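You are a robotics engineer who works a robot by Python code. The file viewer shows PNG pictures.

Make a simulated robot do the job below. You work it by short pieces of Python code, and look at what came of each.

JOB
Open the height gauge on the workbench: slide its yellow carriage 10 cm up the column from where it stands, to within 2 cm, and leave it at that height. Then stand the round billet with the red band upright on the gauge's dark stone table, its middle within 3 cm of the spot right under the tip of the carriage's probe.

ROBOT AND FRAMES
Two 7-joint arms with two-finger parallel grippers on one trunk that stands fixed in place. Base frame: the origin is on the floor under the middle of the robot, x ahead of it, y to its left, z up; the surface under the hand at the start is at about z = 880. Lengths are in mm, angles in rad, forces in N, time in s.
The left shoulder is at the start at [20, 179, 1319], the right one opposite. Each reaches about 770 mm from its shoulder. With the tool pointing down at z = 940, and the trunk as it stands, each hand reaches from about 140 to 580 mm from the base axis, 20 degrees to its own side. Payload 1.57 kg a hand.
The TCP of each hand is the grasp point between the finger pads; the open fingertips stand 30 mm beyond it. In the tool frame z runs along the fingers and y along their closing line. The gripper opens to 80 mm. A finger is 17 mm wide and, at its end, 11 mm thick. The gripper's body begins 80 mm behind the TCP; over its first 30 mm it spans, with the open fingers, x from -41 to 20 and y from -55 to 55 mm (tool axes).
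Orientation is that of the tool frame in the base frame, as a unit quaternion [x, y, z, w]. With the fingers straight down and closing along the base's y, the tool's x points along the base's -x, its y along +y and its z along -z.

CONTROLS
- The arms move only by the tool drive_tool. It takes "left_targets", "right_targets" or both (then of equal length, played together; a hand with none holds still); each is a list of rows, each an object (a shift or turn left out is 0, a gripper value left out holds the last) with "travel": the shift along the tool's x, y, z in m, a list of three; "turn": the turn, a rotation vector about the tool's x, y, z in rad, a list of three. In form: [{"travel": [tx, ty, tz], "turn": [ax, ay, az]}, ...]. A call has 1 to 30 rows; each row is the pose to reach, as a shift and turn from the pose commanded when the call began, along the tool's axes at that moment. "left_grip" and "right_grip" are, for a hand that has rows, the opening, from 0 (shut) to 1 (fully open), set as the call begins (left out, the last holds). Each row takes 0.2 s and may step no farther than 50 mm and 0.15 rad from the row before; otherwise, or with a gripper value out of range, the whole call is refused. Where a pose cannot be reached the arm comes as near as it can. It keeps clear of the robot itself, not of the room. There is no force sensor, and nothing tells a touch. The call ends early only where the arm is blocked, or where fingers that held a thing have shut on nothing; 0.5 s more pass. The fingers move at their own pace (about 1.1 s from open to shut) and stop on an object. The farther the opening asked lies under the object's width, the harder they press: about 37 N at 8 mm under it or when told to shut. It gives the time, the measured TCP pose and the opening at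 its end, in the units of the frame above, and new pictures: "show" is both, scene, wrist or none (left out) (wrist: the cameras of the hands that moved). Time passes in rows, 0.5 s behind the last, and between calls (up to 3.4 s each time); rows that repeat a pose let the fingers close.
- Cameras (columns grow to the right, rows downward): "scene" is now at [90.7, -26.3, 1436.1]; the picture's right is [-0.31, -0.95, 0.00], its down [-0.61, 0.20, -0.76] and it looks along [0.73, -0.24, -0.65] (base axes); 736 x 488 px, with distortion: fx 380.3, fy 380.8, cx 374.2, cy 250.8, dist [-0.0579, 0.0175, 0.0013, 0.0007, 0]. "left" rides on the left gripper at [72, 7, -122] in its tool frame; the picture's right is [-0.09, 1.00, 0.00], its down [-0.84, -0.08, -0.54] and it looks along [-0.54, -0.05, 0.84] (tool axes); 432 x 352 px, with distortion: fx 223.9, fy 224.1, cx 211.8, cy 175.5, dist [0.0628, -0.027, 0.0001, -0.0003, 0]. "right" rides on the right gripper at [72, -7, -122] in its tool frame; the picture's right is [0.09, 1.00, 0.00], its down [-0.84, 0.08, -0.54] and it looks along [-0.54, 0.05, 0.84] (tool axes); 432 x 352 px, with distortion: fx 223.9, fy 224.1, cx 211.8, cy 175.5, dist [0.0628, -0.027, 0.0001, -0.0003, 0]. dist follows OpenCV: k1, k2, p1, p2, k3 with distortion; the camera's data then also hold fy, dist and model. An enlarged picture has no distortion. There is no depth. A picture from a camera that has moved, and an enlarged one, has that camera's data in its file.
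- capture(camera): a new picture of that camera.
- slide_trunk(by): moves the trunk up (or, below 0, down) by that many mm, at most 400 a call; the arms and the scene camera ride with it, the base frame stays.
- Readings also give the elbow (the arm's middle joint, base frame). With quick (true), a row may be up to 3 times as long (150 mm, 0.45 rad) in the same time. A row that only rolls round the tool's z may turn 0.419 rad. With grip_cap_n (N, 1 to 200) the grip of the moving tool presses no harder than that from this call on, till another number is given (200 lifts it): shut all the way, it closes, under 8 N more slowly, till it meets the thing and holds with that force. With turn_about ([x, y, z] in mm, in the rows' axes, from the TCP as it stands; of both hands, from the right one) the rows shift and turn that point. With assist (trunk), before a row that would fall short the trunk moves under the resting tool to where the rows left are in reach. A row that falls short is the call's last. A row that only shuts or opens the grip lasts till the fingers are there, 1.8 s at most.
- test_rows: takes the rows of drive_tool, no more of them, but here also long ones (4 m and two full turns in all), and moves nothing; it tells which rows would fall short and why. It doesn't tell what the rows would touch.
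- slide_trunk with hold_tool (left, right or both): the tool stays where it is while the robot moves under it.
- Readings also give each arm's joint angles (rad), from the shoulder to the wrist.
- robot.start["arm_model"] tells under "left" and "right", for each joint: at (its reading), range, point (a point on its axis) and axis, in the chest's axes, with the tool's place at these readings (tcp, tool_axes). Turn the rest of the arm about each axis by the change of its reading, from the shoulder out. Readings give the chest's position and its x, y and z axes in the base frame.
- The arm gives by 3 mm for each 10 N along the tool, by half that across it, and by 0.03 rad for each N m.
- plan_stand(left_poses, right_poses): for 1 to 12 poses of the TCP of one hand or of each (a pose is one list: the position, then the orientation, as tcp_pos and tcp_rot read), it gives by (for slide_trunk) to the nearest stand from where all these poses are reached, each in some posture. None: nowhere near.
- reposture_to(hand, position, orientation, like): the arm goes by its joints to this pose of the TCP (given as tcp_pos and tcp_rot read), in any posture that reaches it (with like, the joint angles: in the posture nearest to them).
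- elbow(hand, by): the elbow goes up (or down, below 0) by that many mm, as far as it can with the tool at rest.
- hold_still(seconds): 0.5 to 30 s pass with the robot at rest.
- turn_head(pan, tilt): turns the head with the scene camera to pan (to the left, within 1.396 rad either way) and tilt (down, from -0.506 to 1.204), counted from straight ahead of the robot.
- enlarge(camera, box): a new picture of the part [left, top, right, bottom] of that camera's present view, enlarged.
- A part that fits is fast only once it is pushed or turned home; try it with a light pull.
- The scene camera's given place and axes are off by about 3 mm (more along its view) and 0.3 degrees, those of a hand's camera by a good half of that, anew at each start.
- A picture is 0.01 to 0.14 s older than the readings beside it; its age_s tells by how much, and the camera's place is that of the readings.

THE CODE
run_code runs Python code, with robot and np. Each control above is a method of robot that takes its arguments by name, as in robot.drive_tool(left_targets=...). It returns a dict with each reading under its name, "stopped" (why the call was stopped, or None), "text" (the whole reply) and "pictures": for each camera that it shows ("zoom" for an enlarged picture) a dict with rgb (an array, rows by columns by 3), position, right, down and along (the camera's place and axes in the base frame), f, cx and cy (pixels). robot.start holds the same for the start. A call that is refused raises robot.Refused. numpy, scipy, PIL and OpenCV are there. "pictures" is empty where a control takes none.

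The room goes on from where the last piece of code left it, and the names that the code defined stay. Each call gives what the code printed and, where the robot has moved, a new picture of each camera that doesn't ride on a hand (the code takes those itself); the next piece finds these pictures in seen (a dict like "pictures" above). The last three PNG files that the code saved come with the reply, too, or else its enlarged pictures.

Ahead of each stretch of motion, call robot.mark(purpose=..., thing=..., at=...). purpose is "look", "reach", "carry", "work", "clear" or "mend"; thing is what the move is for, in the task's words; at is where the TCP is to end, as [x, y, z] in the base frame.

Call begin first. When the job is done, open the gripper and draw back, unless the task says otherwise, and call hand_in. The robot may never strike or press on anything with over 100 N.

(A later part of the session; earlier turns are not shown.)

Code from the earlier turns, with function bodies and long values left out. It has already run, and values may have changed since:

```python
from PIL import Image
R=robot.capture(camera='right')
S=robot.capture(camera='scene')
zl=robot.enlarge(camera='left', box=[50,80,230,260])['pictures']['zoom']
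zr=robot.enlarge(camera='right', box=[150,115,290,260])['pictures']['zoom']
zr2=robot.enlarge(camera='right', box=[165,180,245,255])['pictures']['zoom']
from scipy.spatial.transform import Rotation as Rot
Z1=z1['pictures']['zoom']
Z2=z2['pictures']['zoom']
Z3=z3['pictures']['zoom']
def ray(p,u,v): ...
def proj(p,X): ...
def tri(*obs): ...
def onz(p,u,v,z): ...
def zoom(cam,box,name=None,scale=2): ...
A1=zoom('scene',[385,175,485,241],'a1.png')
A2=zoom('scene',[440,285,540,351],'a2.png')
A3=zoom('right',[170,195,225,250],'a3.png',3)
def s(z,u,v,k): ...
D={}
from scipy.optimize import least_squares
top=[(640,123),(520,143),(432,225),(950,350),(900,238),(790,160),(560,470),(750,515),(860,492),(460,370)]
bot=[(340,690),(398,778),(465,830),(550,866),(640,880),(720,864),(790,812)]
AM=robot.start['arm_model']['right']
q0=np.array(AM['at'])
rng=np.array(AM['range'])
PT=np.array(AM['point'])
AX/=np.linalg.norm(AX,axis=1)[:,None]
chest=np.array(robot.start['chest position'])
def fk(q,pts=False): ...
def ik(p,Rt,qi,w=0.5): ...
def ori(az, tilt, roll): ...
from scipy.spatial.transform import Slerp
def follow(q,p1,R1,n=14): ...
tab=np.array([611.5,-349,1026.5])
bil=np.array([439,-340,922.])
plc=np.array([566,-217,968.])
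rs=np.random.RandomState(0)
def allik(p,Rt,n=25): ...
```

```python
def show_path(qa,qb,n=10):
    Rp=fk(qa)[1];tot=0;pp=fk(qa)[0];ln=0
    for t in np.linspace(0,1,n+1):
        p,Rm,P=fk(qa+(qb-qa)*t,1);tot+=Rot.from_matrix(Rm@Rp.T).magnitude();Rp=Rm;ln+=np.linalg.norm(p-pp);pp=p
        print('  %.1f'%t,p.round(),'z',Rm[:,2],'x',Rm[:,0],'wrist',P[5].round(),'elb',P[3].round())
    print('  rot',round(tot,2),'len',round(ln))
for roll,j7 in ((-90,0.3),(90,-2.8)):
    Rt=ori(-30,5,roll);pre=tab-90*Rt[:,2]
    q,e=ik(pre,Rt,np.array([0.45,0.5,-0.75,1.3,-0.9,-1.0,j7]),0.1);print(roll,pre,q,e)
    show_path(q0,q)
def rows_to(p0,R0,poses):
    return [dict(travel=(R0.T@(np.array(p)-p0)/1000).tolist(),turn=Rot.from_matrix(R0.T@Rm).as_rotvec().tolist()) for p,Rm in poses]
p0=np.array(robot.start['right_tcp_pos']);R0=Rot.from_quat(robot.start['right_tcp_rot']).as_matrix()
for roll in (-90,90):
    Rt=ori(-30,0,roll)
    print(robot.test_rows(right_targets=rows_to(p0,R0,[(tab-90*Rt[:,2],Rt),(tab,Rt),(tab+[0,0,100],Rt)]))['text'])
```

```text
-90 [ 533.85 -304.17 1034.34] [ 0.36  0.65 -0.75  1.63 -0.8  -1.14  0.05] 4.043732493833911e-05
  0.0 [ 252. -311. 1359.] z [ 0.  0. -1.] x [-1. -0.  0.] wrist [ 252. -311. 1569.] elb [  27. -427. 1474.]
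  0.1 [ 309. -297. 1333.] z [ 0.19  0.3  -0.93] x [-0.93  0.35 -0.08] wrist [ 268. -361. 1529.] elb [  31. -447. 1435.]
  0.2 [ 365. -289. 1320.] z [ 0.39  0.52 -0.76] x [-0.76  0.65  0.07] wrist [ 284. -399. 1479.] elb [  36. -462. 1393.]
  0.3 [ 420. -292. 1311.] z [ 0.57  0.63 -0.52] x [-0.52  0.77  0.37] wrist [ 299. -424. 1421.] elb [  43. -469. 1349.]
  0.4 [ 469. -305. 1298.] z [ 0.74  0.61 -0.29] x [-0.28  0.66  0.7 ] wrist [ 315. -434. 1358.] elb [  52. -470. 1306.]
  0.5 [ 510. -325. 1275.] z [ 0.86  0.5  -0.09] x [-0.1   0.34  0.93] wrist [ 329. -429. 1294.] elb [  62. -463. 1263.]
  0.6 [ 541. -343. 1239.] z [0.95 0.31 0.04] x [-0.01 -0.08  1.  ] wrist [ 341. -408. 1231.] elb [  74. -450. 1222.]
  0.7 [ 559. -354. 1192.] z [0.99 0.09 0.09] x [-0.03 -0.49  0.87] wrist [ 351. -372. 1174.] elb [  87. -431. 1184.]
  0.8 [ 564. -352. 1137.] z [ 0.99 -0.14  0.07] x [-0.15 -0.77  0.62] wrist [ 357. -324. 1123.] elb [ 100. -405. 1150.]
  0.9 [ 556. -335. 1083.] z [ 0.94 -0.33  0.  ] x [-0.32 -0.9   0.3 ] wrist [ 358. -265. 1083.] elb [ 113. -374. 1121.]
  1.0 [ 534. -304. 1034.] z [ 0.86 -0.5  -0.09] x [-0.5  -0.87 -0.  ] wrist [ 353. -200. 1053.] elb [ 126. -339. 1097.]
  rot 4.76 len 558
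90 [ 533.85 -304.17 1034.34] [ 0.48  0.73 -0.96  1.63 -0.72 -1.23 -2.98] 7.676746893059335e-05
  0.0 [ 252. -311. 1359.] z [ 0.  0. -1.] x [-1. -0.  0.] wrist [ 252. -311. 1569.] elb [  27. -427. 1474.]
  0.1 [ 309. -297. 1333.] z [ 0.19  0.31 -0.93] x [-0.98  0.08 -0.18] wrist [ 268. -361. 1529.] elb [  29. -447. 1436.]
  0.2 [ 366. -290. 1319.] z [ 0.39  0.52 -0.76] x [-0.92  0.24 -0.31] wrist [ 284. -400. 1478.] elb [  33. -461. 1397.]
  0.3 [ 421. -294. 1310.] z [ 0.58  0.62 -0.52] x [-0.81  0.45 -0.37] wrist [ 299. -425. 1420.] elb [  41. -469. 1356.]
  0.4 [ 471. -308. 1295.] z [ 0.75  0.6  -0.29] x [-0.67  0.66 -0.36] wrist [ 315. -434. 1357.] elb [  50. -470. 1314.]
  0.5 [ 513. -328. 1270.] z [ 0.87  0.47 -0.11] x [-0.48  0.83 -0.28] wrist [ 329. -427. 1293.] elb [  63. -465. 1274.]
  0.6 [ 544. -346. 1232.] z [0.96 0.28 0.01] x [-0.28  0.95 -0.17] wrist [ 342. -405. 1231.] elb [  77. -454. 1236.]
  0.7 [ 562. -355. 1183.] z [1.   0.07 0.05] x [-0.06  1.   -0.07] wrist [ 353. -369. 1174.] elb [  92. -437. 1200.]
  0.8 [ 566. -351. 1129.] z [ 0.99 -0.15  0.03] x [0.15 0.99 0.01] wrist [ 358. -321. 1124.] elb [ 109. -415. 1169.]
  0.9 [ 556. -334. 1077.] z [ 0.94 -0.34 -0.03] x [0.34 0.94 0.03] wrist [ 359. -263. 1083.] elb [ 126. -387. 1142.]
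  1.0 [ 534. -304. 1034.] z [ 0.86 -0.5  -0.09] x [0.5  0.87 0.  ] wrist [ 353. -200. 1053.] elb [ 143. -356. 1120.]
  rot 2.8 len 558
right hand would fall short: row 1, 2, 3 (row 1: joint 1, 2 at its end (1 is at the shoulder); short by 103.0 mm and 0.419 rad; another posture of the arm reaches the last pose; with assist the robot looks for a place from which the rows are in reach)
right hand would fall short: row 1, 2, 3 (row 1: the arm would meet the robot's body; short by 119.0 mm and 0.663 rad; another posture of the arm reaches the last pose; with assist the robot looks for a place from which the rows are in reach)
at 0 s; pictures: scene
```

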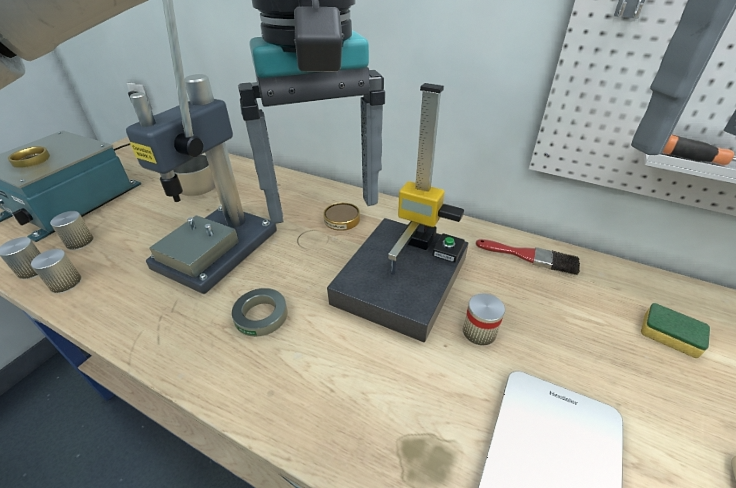

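```python
U=np.array([-0.709,-0.705,0]);V=np.array([0.705,-0.709,0])
Sp=S['pictures']['scene'];Rp=R['pictures']['right']
print('bench back edge v',[round(onz(Sp,u,v,882)@V) for u,v in ((500,226),(600,252),(700,279))])
sh=tri((Sp,646,156),(Rp,33,202));print('shelf',sh,sh[0]@V,sh[0]@U)
print('scale corner',tri((Sp,516,372),(Rp,199,102)))
Rtab=ori(-33,0,-90)
g=tab+3*U-4*Rtab[:,2]
pre=g-115*Rtab[:,2]+[0,0,18]
qpre,e=ik(pre,Rtab,np.array([0.5,0.75,-1.0,1.7,-0.7,-1.25,0.2]),0.1);print(pre,qpre,e)
show_path(q0,qpre)
col=np.array([643,-307])
md=[]
for t in np.linspace(0,1,41):
    p,Rm=fk(q0+(qpre-q0)*t)
    md.append(min(np.linalg.norm((p+Rm@np.array(c))[:2]-col) for c in ([0,52,30],[0,-52,30],[95,-7,-110])))
print(min(md))
print(follow(qpre,g,Rtab), follow(qpre,g+[0,0,100],Rtab))
```

```text
bench back edge v [889, 897, 900]
shelf (array([ 468.3, -601.7, 1172.2]), [4.7, 4.7]) 756.7568 92.17380000000001
scale corner (array([ 330.8, -334.8,  917. ]), [0.9, 0.9])
[ 509.57 -286.3  1044.5 ] [ 0.47  0.7  -1.03  1.68 -0.83 -1.4   0.18] 1.0614976775288125e-05
  0.0 [ 252. -311. 1359.] z [ 0.  0. -1.] x [-1. -0.  0.] wrist [ 252. -311. 1569.] elb [  27. -427. 1474.]
  0.1 [ 312. -297. 1330.] z [ 0.2   0.3  -0.93] x [-0.92  0.37 -0.08] wrist [ 269. -361. 1526.] elb [  29. -447. 1436.]
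  0.2 [ 371. -290. 1314.] z [ 0.41  0.52 -0.75] x [-0.73  0.68  0.08] wrist [ 285. -399. 1472.] elb [  34. -461. 1395.]
  0.3 [ 428. -294. 1302.] z [ 0.6   0.61 -0.52] x [-0.47  0.79  0.39] wrist [ 301. -421. 1411.] elb [  41. -469. 1353.]
  0.4 [ 477. -307. 1286.] z [ 0.77  0.57 -0.28] x [-0.22  0.65  0.72] wrist [ 316. -428. 1345.] elb [  51. -470. 1311.]
  0.5 [ 517. -325. 1260.] z [ 0.89  0.44 -0.09] x [-0.06  0.31  0.95] wrist [ 329. -417. 1279.] elb [  63. -464. 1269.]
  0.6 [ 544. -339. 1222.] z [0.97 0.25 0.03] x [ 0.   -0.12  0.99] wrist [ 340. -391. 1216.] elb [  77. -452. 1230.]
  0.7 [ 557. -345. 1176.] z [1.   0.02 0.08] x [-0.05 -0.51  0.86] wrist [ 347. -350. 1160.] elb [  93. -434. 1194.]
  0.8 [ 555. -338. 1126.] z [ 0.98 -0.19  0.07] x [-0.2  -0.77  0.6 ] wrist [ 349. -298. 1111.] elb [ 109. -411. 1162.]
  0.9 [ 539. -318. 1081.] z [ 0.92 -0.38  0.04] x [-0.38 -0.88  0.3 ] wrist [ 345. -237. 1073.] elb [ 125. -382. 1135.]
  1.0 [ 510. -286. 1045.] z [ 0.84 -0.54 -0.  ] x [-0.54 -0.84 -0.  ] wrist [ 333. -172. 1045.] elb [ 141. -349. 1113.]
  rot 4.76 len 548
54.74105126605147
(array([ 0.68,  0.58, -1.02,  1.11, -0.84, -1.04,  0.38]), np.float64(0.00019434334670646484)) (array([ 0.74,  0.72, -0.93,  1.46, -0.61, -1.13,  0.06]), np.float64(6.469141052867425e-05))
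at 0 s; pictures: none, as the robot has not moved
```

```python
robot.mark(purpose='reach',thing='yellow carriage (its tab)',at=g.round(1).tolist())
r=robot.reposture_to(hand='right',position=pre.tolist(),orientation=Rot.from_matrix(Rtab).as_quat().tolist(),like=qpre.tolist())
print(r['text']);print(Rot.from_matrix(Rtab).as_quat())
def cap(cam,name,k=2):
    p=robot.capture(camera=cam)['pictures'][cam]
    im=Image.fromarray(p['rgb']); im.resize((im.width*k,im.height*k),Image.BICUBIC).save(name);return p
W1=cap('right','w1.png',3)
print(proj(W1,tab)*3)
```

```text
time_s: 4.7
left_tcp_pos: [394.4, -74.0, 1261.0]
left_tcp_rot: [0.0, 1.0, -0.001, 0.0]
left_finger_gap: 79.8
left_joint angles: [1.808, 0.058, -1.356, 1.325, -1.388, 1.845, -1.824]
left_elbow: [304.7, 168.1, 1394.0]
right_tcp_pos: [509.9, -286.4, 1044.7]
right_tcp_rot: [-0.336, 0.621, -0.621, 0.34]
right_finger_gap: 80.0
right_joint angles: [0.48, 0.709, -1.042, 1.676, -0.827, -1.401, 0.202]
right_elbow: [141.8, -350.1, 1116.9]
trunk travel left (down, up): [-372.0, 198.0]
chest position: [0.1, -0.0, 1318.1]
chest axes: [[1.0, 0.0, 0.0001], [0.0, 1.0, 0.0001], [-0.0001, -0.0001, 1.0]]
head pan, tilt: [-0.314, 0.703]
[-0.34  0.62 -0.62  0.34]
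[686.72 342.12]
at 5 s; pictures: scene, w1.png
```

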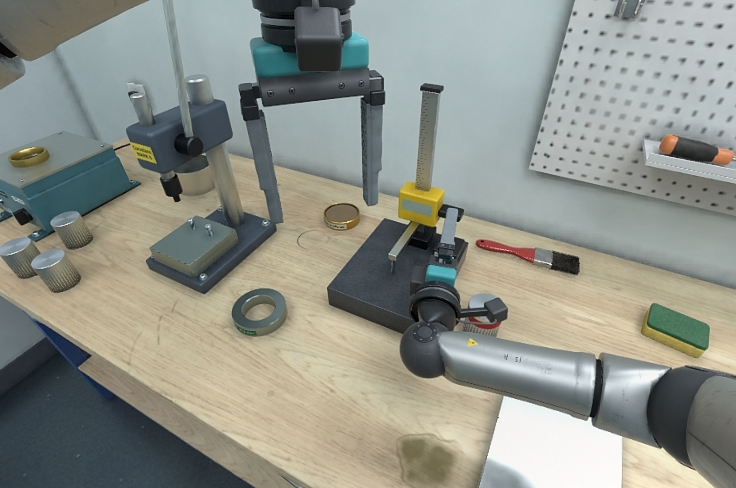

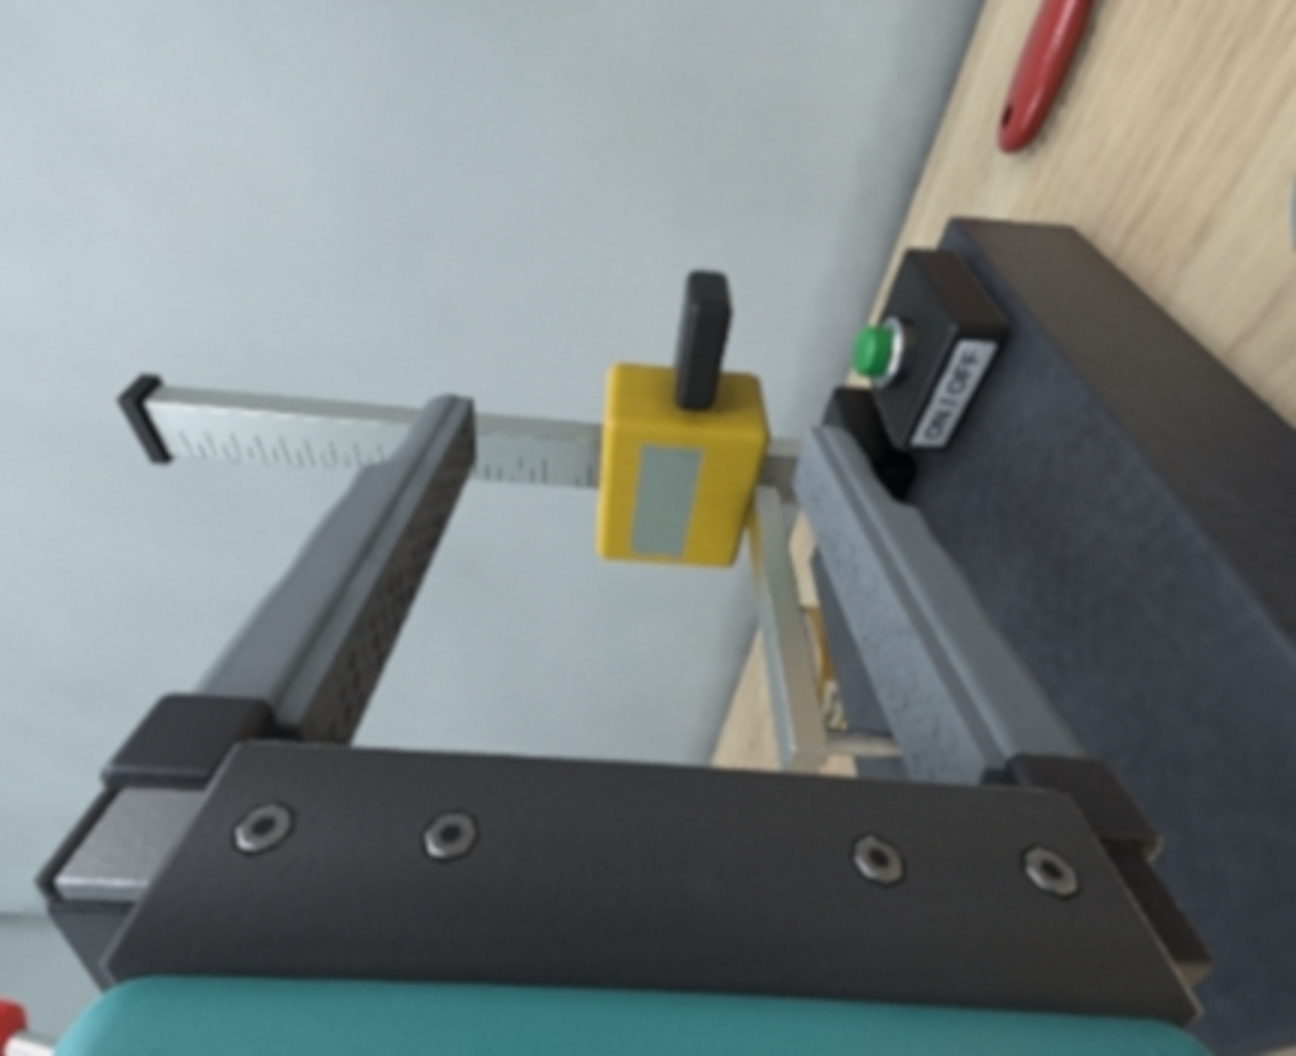

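```python
B1=zoom('right',[180,80,310,195],'b1.png',3)
B2=zoom('right',[240,215,320,275],'b2.png',3)
for k in ('dTL','dTR','dBR','dBL','tabOFT','tabOFB'): print(k,(proj(B1,D[k][0])+.5)*3)
```

```text
dTL [294.44 961.07]
dTR [324.11 621.88]
dBR [516.82 637.75]
dBL [455.6  973.85]
tabOFT [474.99 198.45]
tabOFB [593.37 207.66]
at 5 s; pictures: b1.png, b2.png
```

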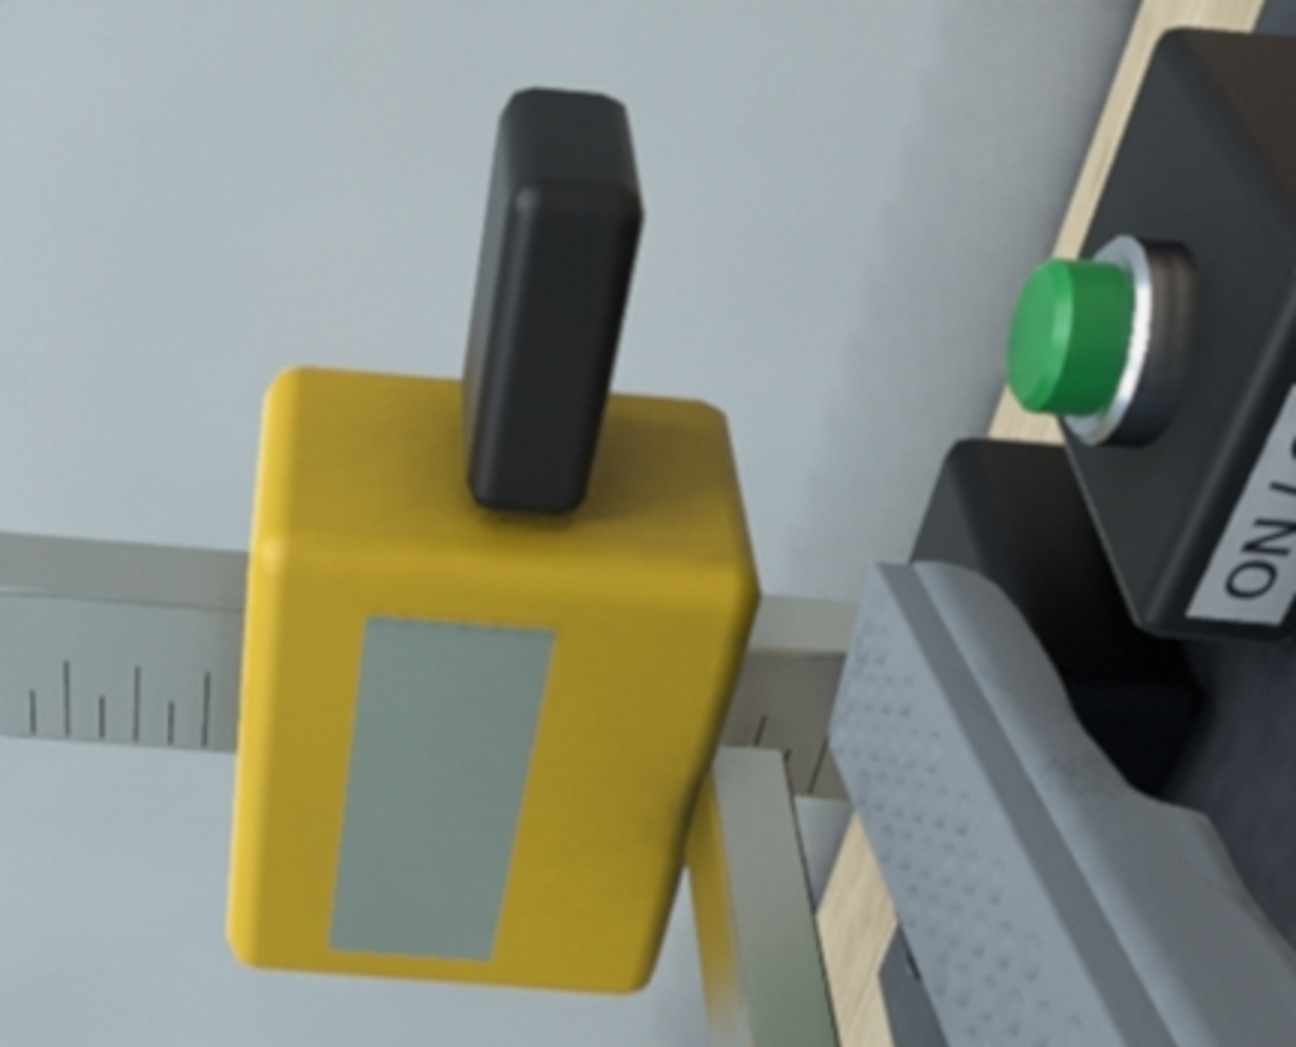

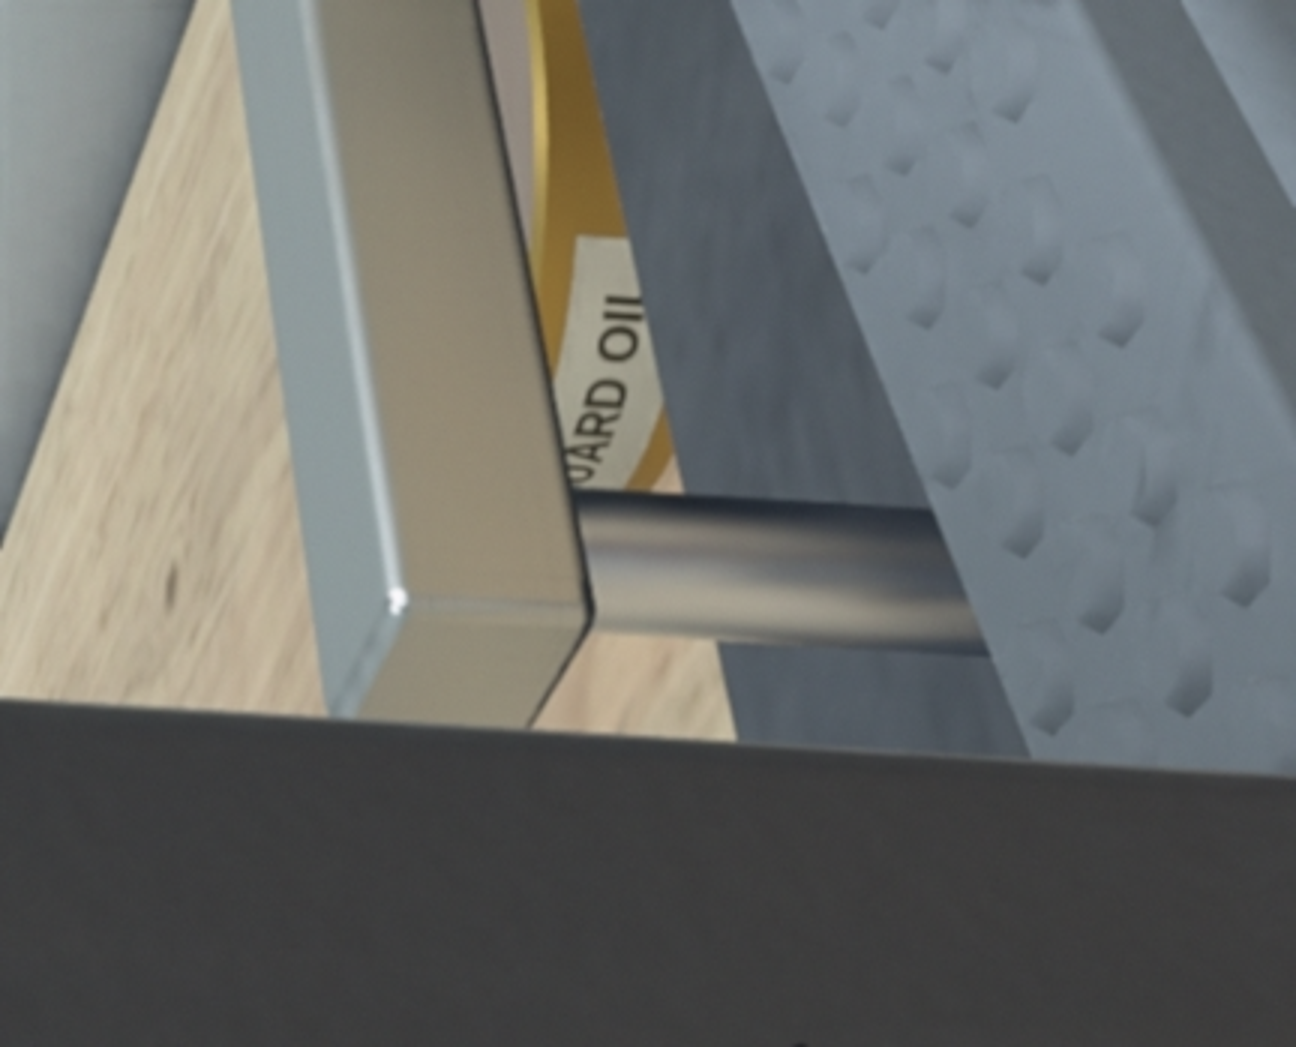

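```python
def triw(*obs):
    X=tri(*obs)[0];A=np.zeros((3,3));b=np.zeros(3);rs_=[ray(*o) for o in obs]
    for o,d in rs_:
        w=1/(1.5**2+(0.005*np.linalg.norm(X-o))**2);M=w*(np.eye(3)-np.outer(d,d));A+=M;b+=M@o
    X=np.linalg.solve(A,b)
    return X.round(1),[round(float(np.linalg.norm(np.cross(X-o,d))),1) for o,d in rs_]
E={}
E['dTL']=triw(s(A1,250,348,2),s(A3,953,778,3),s(B1,329,947,3))
E['dTR']=triw(s(A1,693,464,2),s(A3,677,543,3),s(B1,366,617,3))
E['dBR']=triw(s(A1,675,617,2),s(A3,685,429,3),s(B1,556,631,3))
E['dBL']=triw(s(A1,242,497,2),s(A3,953,659,3),s(B1,491,960,3))
E['tabOFT']=triw(s(A1,1092,602,2),s(A3,380,316,3),s(B1,522,197,3))
E['tabOFB']=triw(s(A1,1080,688,2),s(A3,390,254,3),s(B1,638,208,3))
E['tabIFT']=triw(s(A1,797,525,2),s(A3,567,471,3),s(B1,480,497,3))
E['tabOBT']=triw(s(A1,1152,505,2),s(A3,252,392,3),s(B1,512,98,3))
E['button']=triw((Z2,451,309),(zl,135,211),(zr2,137,90),s(B1,1035,335,3))
E['barR']=triw((Z2,217,379),(zr2,356,82),s(B2,397,601,3))
E['tblBR']=triw((Z1,489,211),(zl,108,211),(zr,97,193),s(B1,1168,32,3))
E['tblBRbot']=triw((zr,100,175),s(W1,1072,226,3))
for k,v in E.items(): print(k,v)
# probe axis: intersect vertical planes
def vplanes(*obs):
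    A=[];b=[]
    for o in obs:
        c,d=ray(*o);n=np.array([-d[1],d[0]]);n/=np.linalg.norm(n);A.append(n);b.append(n@c[:2])
    x=np.linalg.lstsq(np.array(A),np.array(b),rcond=None)[0];return x,np.array(A)@x-b
print('probe',vplanes((Z2,204,455),(zr2,347,50),s(B2,760,570,3)))
```

```text
dTL (array([ 666.6, -269.3, 1039.6]), [1.2, 2.1, 0.5])
dTR (array([ 622.2, -312.2, 1039.9]), [1.9, 1.4, 0.3])
dBR (array([ 622.4, -312.3, 1016.3]), [1.7, 1.6, 0.4])
dBL (array([ 666.4, -269.2, 1016. ]), [1.4, 2.2, 0.5])
tabOFT (array([ 594.3, -356.2, 1027.5]), [1.9, 1.4, 0.4])
tabOFB (array([ 593.8, -356.1, 1014.7]), [1.9, 1.4, 0.3])
tabIFT (array([ 622.4, -328.3, 1027. ]), [2.0, 1.1, 0.3])
tabOBT (array([ 610.6, -373.4, 1027.9]), [2.2, 1.0, 0.3])
button (array([ 601.2, -348.2,  966.6]), [1.7, 0.5, 1.0, 0.3])
barR (array([ 562.8, -219.7,  991.9]), [1.7, 2.9, 0.6])
tblBR (array([ 608.9, -392.4,  948.9]), [5.4, 1.4, 9.9, 4.2])
tblBRbot (array([ 623.3, -407.7,  882.8]), [1.2, 0.4])
probe (array([ 570.06, -219.34]), array([ 0.09, -1.58,  1.5 ]))
at 5 s; pictures: none, as the robot has not moved
```

```python
tab=np.array([616.5,-350.8,1021.5])
g=tab+3*U-4*Rtab[:,2]
cmd=[pre.copy(),Rtab.copy()]
def ss(t): return t*t*(3-2*t)
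def go(poses,test=False,**kw):
    rows=rows_to(cmd[0],cmd[1],poses)
    if test:
        t=robot.test_rows(right_targets=rows)['text'];print(t);return t
    r=robot.drive_tool(right_targets=rows,**kw)
    cmd[0]=np.array(poses[-1][0],float);cmd[1]=poses[-1][1]
    Rm=Rot.from_quat(r['right_tcp_rot']).as_matrix()
    print('stopped',r['stopped'],'pos',r['right_tcp_pos'],'cmd',cmd[0].round(1),'rot err',Rot.from_matrix(Rm@cmd[1].T).as_rotvec().round(3).tolist(),'gap',r['right_finger_gap'],'q',r['right_joint angles'],'chest',r['chest position'])
    return r
app=[]
for t in np.linspace(0,1,9)[1:]:
    p=pre+(g-pre)*ss(t);p[2]=pre[2]+(g[2]-pre[2])*min(1,ss(t)/0.6);app.append((p,Rtab))
t=go(app+[(g+[0,0,50],Rtab),(g+[0,0,102],Rtab),(g+[0,0,102]-80*Rtab[:,2],Rtab)],test=True)
if 'short' not in t:
    robot.mark(purpose='reach',thing='yellow carriage (its tab)',at=g.round(1).tolist())
    r=go(app,right_grip=0.55)
    W2=cap('right','w2.png',3)
```

```text
every row is in reach
stopped None pos [610.5, -351.3, 1020.8] cmd [ 611.  -350.7 1021.5] rot err [-0.001, -0.001, -0.001] gap 43.9 q [0.693, 0.552, -1.018, 1.045, -0.864, -1.012, 0.408] chest [0.2, 0.2, 1318.1]
at 7 s; pictures: scene, w2.png
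```

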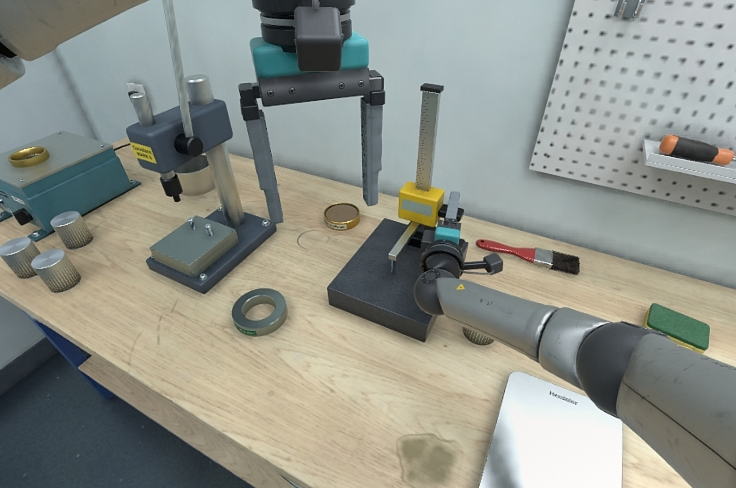

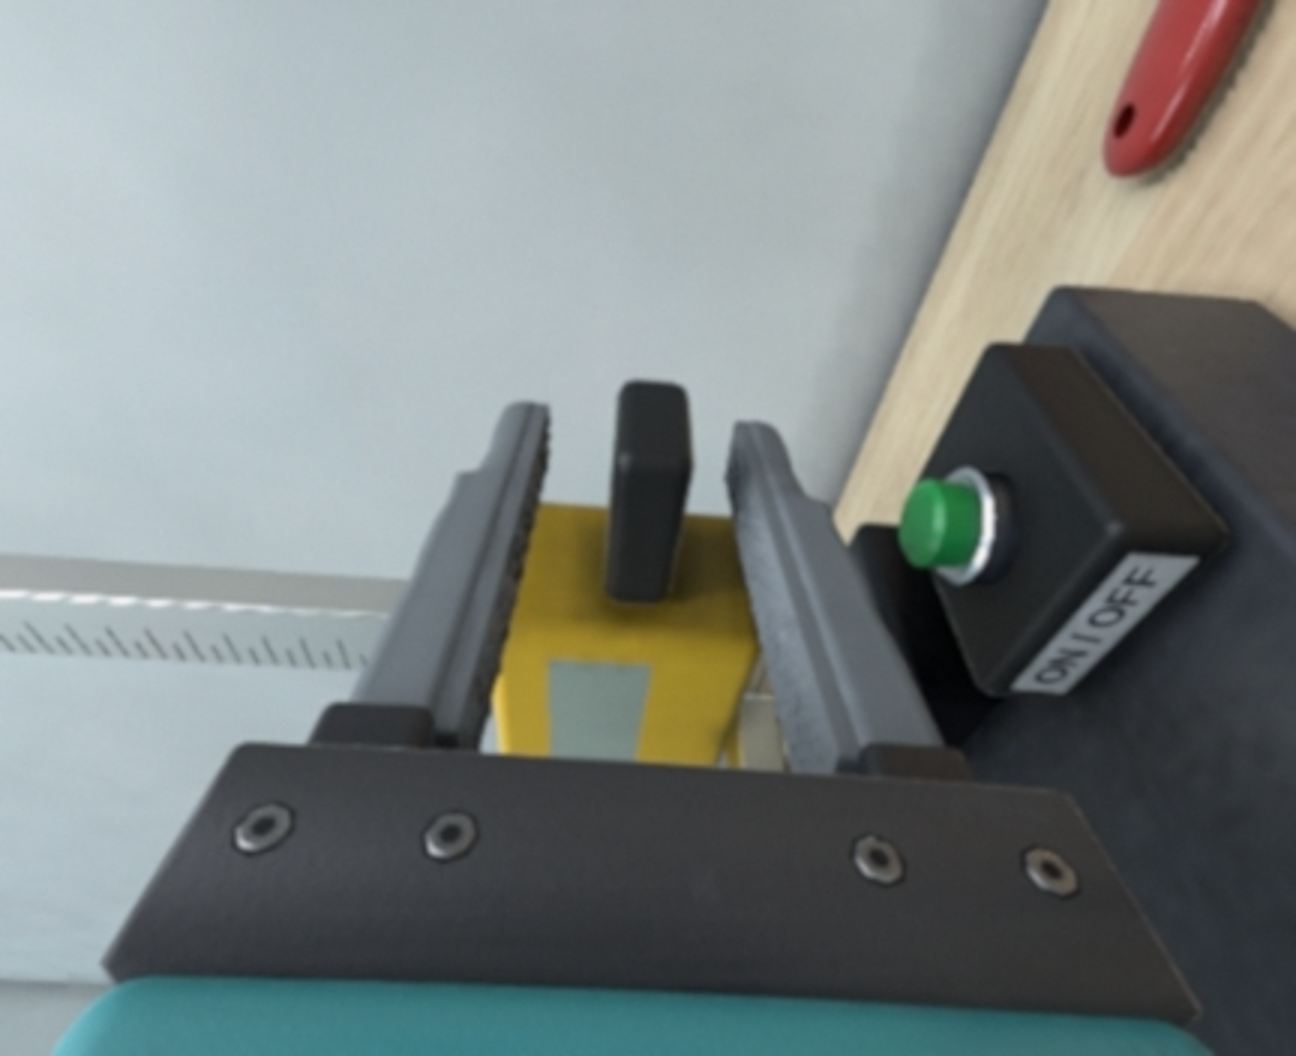

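```python
robot.mark(purpose='work',thing='yellow carriage',at=(g+[0,0,101]).round(1).tolist())
r=go([(g,Rtab)],right_grip=0.0,grip_cap_n=25)
if 9<r['right_finger_gap']<20:
    r=go([(g+[0,0,101*ss(t)],Rtab) for t in np.linspace(0,1,12)[1:]])
W3=cap('right','w3.png',3)
```

```text
stopped None pos [611.7, -351.5, 1021.5] cmd [ 611.  -350.7 1021.5] rot err [0.002, 0.001, -0.002] gap 15.7 q [0.693, 0.552, -1.018, 1.045, -0.864, -1.012, 0.408] chest [0.7, -0.1, 1318.0]
stopped None pos [611.4, -352.2, 1123.3] cmd [ 611.  -350.7 1122.5] rot err [0.001, 0.001, -0.001] gap 15.8 q [0.756, 0.716, -0.953, 1.422, -0.611, -1.117, 0.08] chest [0.0, -0.5, 1318.3]
at 11 s; pictures: scene, w3.png
```

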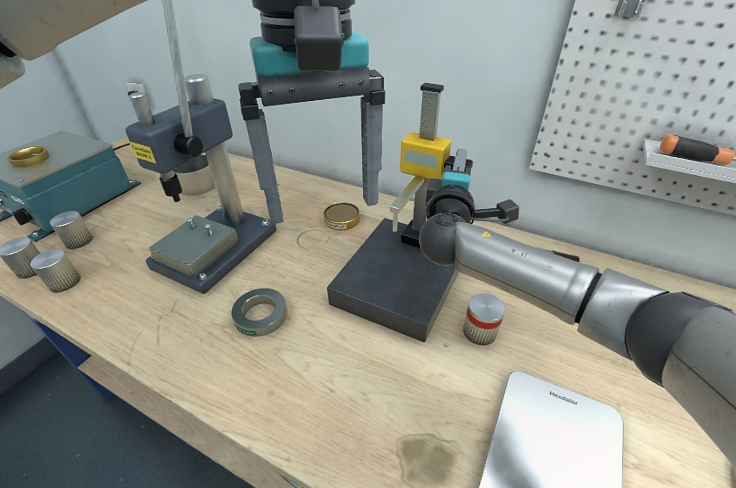

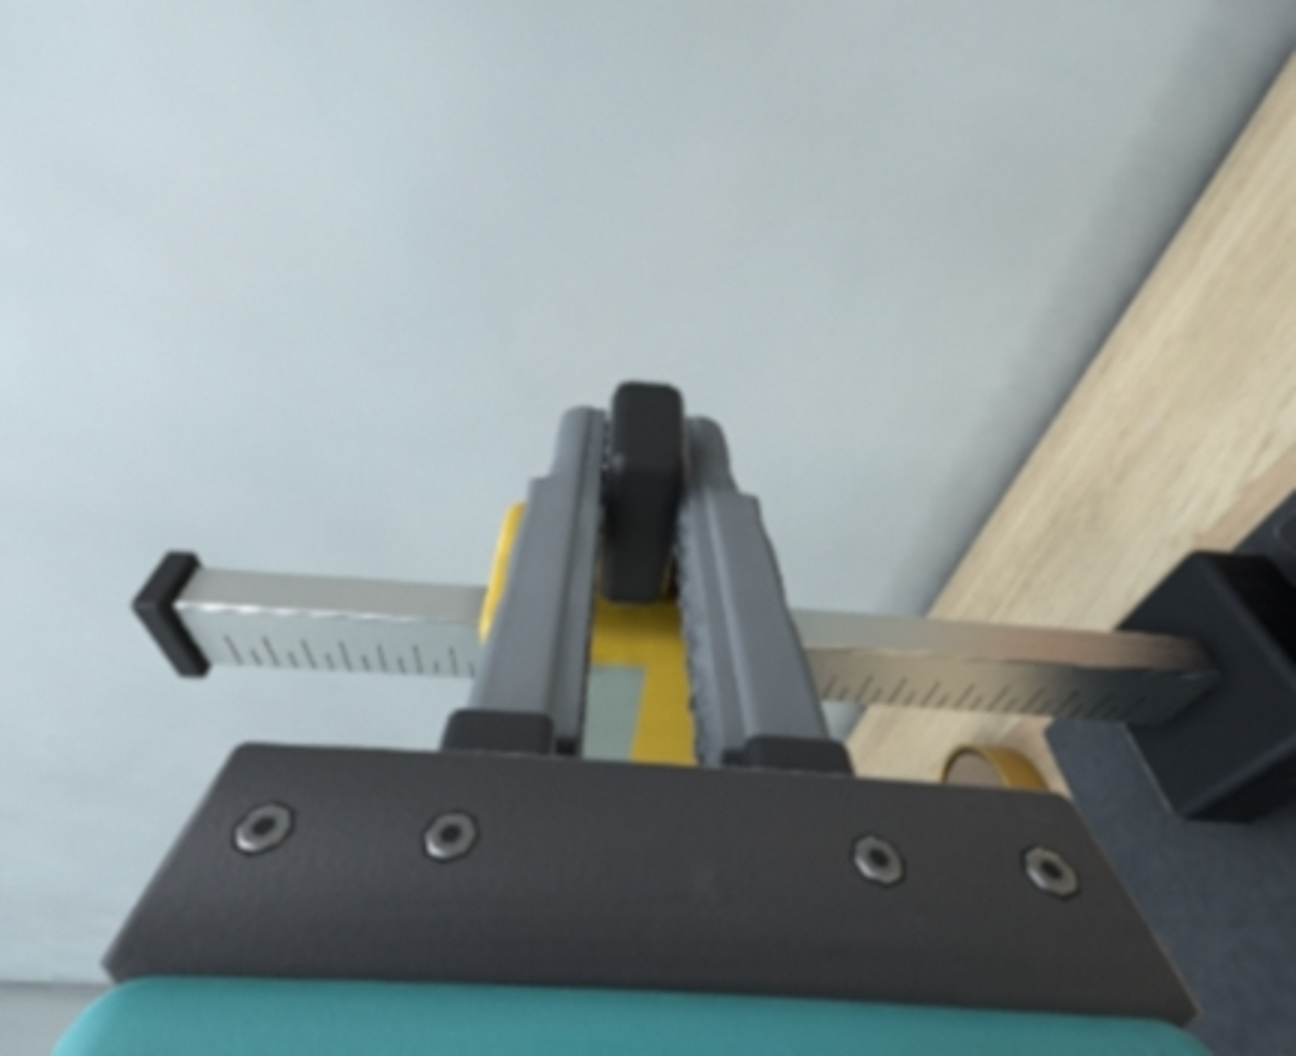

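```python
C1=zoom('scene',[370,120,490,240],'c1.png')
for dz in (95,100,105): print(dz,[((proj(C1,D[k][0]+[0,0,dz])+.5)*2).round() for k in ('dTL','dTR')])
# simple clearance model
def boxpts(x,y,z,st=8):
    a=[np.linspace(l,h,max(2,int((h-l)/st)+1)) for l,h in (x,y,z)]
    return np.array(np.meshgrid(*a)).reshape(3,-1).T
def handpts(gap):
    h=gap/2
    return dict(fing=np.r_[boxpts((-9,9),(h,h+15),(-80,30),5),boxpts((-9,9),(-h-15,-h),(-80,30),5)],
      body=np.r_[boxpts((-41,20),(-58,58),(-125,-80)),boxpts((-42,42),(-42,42),(-250,-125))],cam=boxpts((30,100),(-24,10),(-155,-108)))
def gf(P): return np.c_[P@U,P@V,P[:,2]]
uc=-250;
def obst(dz=101):
    return dict(table=((uc-98,uc+98),(482,732),(880,923)),carr=((uc-40,uc+40),(659,705),(990+dz,1056+dz)),tab=((uc+40,uc+84),(668,698),(1013+dz,1030+dz)),
     bar=((uc-8,uc+8),(551,660),(979+dz,993+dz)),probe=((uc-4,uc+4),(553,562),(936+dz,980+dz)),btn=((uc+42,uc+92),(645,697),(920,967)),
     scale=((-10,160),(250,480),(880,915)),bench=((-900,900),(200,900),(800,880)))
def clear(poses,gap,extra=None):
    H=handpts(gap);res={}
    if extra is not None:H['load']=extra
    for i,(p,Rm) in enumerate(poses):
        for hn,P in H.items():
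            G=gf(P@Rm.T+p)
            for on,b in obst().items():
                b=np.array(b);d=np.linalg.norm(np.maximum(0,np.maximum(b[:,0]-G,G-b[:,1])),axis=1).min()
                if d<res.get((hn,on),(45,))[0]:res[(hn,on)]=(round(float(d),1),i)
    return res
print(gf(np.array([E['dTL'][0],E['dTR'][0],E['barR'][0],[570,-219.3,0],tab,E['tblBRbot'][0],onz(Z1,385,421,922),onz(Z1,131,326,922),onz(Z1,379,463,881),[331,-335,917]])))
from scipy.interpolate import BPoly
def bez(ctrl,t): return BPoly(np.array(ctrl,float)[:,None,:],[0,1])(t)
bil=np.array([441,-341,922.]);Rb=ori(-30,36,180)
preb=bil-85*Rb[:,2]+[0,0,8]
a=cmd[0];sl=Slerp([0,1],Rot.from_matrix([Rtab,Rb]))
N=19;way=[]
for t in np.linspace(0,1,N+1)[1:]:
    k=np.clip((t-0.25)/0.75,0,1);k=0.6*k+0.4*ss(k)
    way.append((bez([a,a-130*Rtab[:,2],preb+[15,0,90],preb],ss(t)),sl(k).as_matrix()))
def steps(poses):
    P=[(cmd[0],cmd[1])]+poses
    return max(np.linalg.norm(b[0]-a[0]) for a,b in zip(P,P[1:])),max(Rot.from_matrix(b[1]@a[1].T).magnitude() for a,b in zip(P,P[1:]))
print(steps(way),clear(way,80));print(clear([(bil,Rb)],80))
Rpl=ori(-20,36,180);plc=np.array([568,-218.5,964.])
print(clear([(plc,Rpl)],80))
go(way+[(bil,Rb),(bil+[0,0,65],Rb),(plc+[0,0,20],Rpl),(plc,Rpl)],test=True)
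```

```text
95 [array([529., 265.]), array([797., 324.])]
100 [array([530., 244.]), array([799., 302.])]
105 [array([531., 222.]), array([802., 279.])]
[[-282.76  660.89 1039.6 ]
 [-221.04  660.   1039.9 ]
 [-244.14  552.54  991.9 ]
 [-249.52  557.33    0.  ]
 [-189.78  683.35 1021.5 ]
 [-154.49  728.49  882.8 ]
 [-153.04  490.02  922.  ]
 [-352.19  487.26  922.  ]
 [-152.04  486.2   881.  ]
 [   1.5   470.87  917.  ]]
(np.float64(23.48244092812194), 0.14136792015823907) {('fing', 'carr'): (11.1, 0), ('fing', 'tab'): (29.5, 3), ('body', 'bar'): (33.5, 0), ('body', 'probe'): (42.5, 0)}
{('fing', 'table'): (18.9, 0), ('fing', 'bench'): (17.1, 0), ('body', 'scale'): (20.9, 0)}
{('fing', 'table'): (16.1, 0), ('fing', 'btn'): (39.7, 0), ('cam', 'bar'): (26.3, 0), ('cam', 'probe'): (36.6, 0)}
every row is in reach
at 11 s; pictures: scene, c1.png
```

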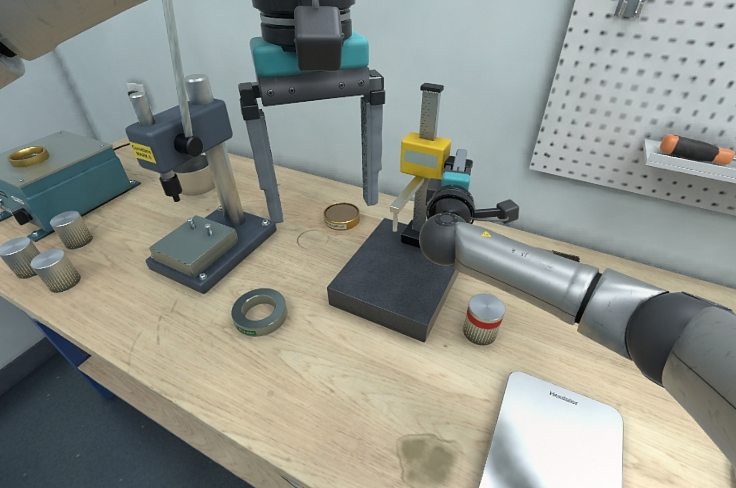

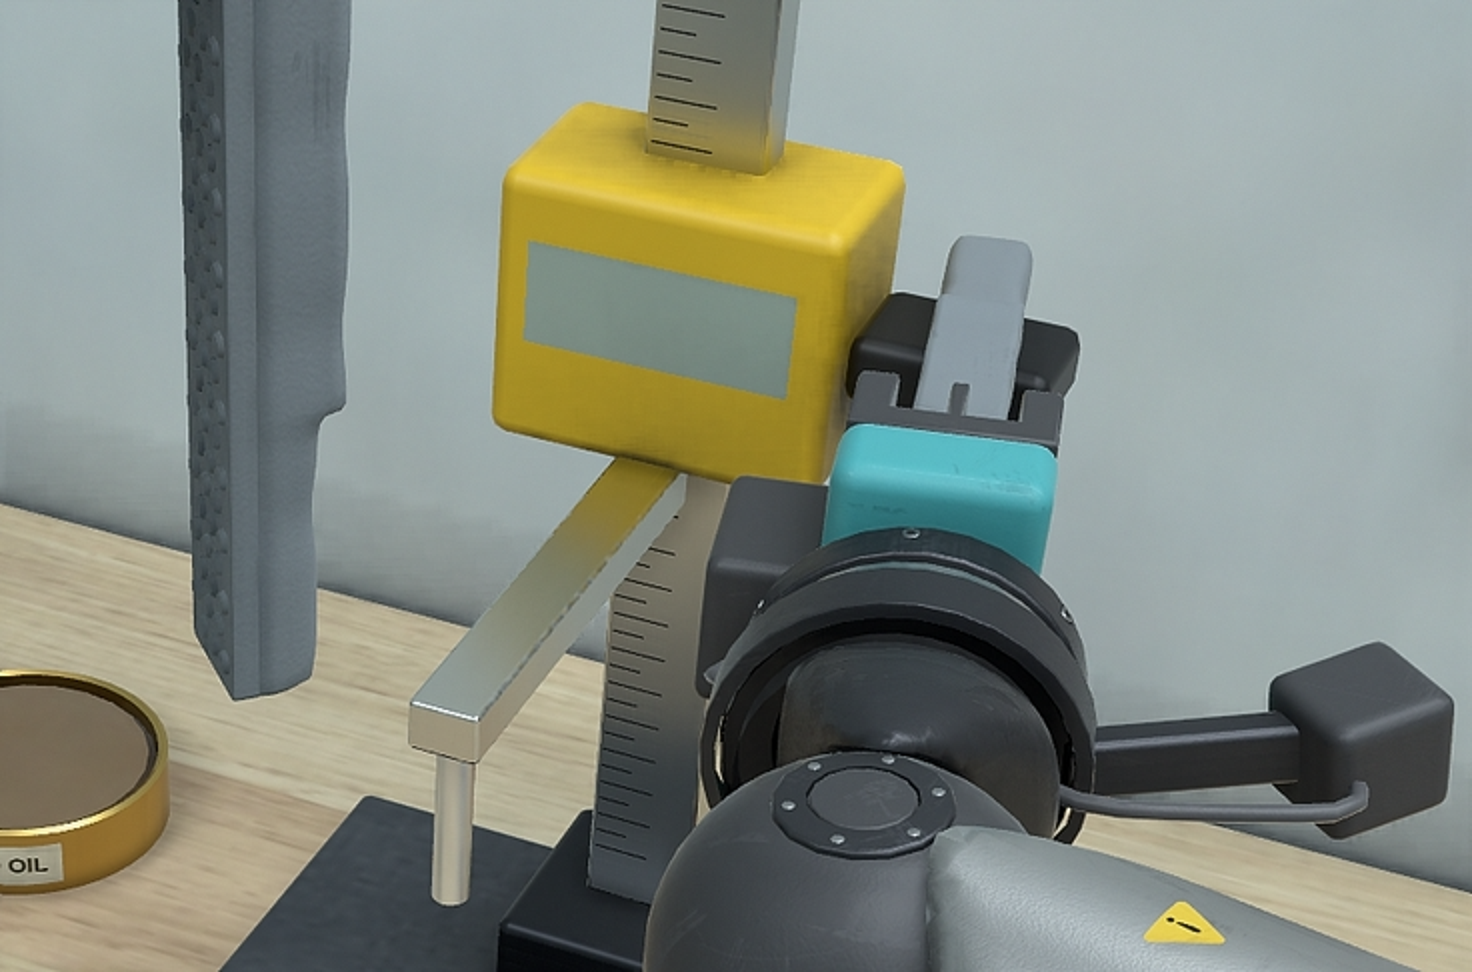

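```python
robot.mark(purpose='clear',thing='yellow carriage',at=cmd[0].round(1).tolist())
r=go([(cmd[0],cmd[1])],right_grip=0.42)
robot.mark(purpose='reach',thing='round billet with the red band',at=bil.tolist())
r=go(way,right_grip=1.0)
W4=cap('right','w4.png',3)
C2=zoom('scene',[370,120,490,240],'c2.png')
print(proj(W4,[441,-341,948])*3)
```

```text
stopped None pos [610.5, -348.6, 1121.8] cmd [ 611.  -350.7 1122.5] rot err [0.001, 0.001, -0.001] gap 33.9 q [0.754, 0.712, -0.955, 1.419, -0.614, -1.117, 0.084] chest [-0.9, -0.2, 1319.7]
stopped None pos [381.6, -305.9, 980.4] cmd [ 381.4 -306.6  980. ] rot err [0.003, -0.0, -0.004] gap 79.6 q [0.586, 1.161, -1.342, 2.192, -0.106, -1.433, -1.278] chest [-0.9, -0.3, 1319.5]
[645.23 327.41]
at 17 s; pictures: scene, w4.png, c2.png
```

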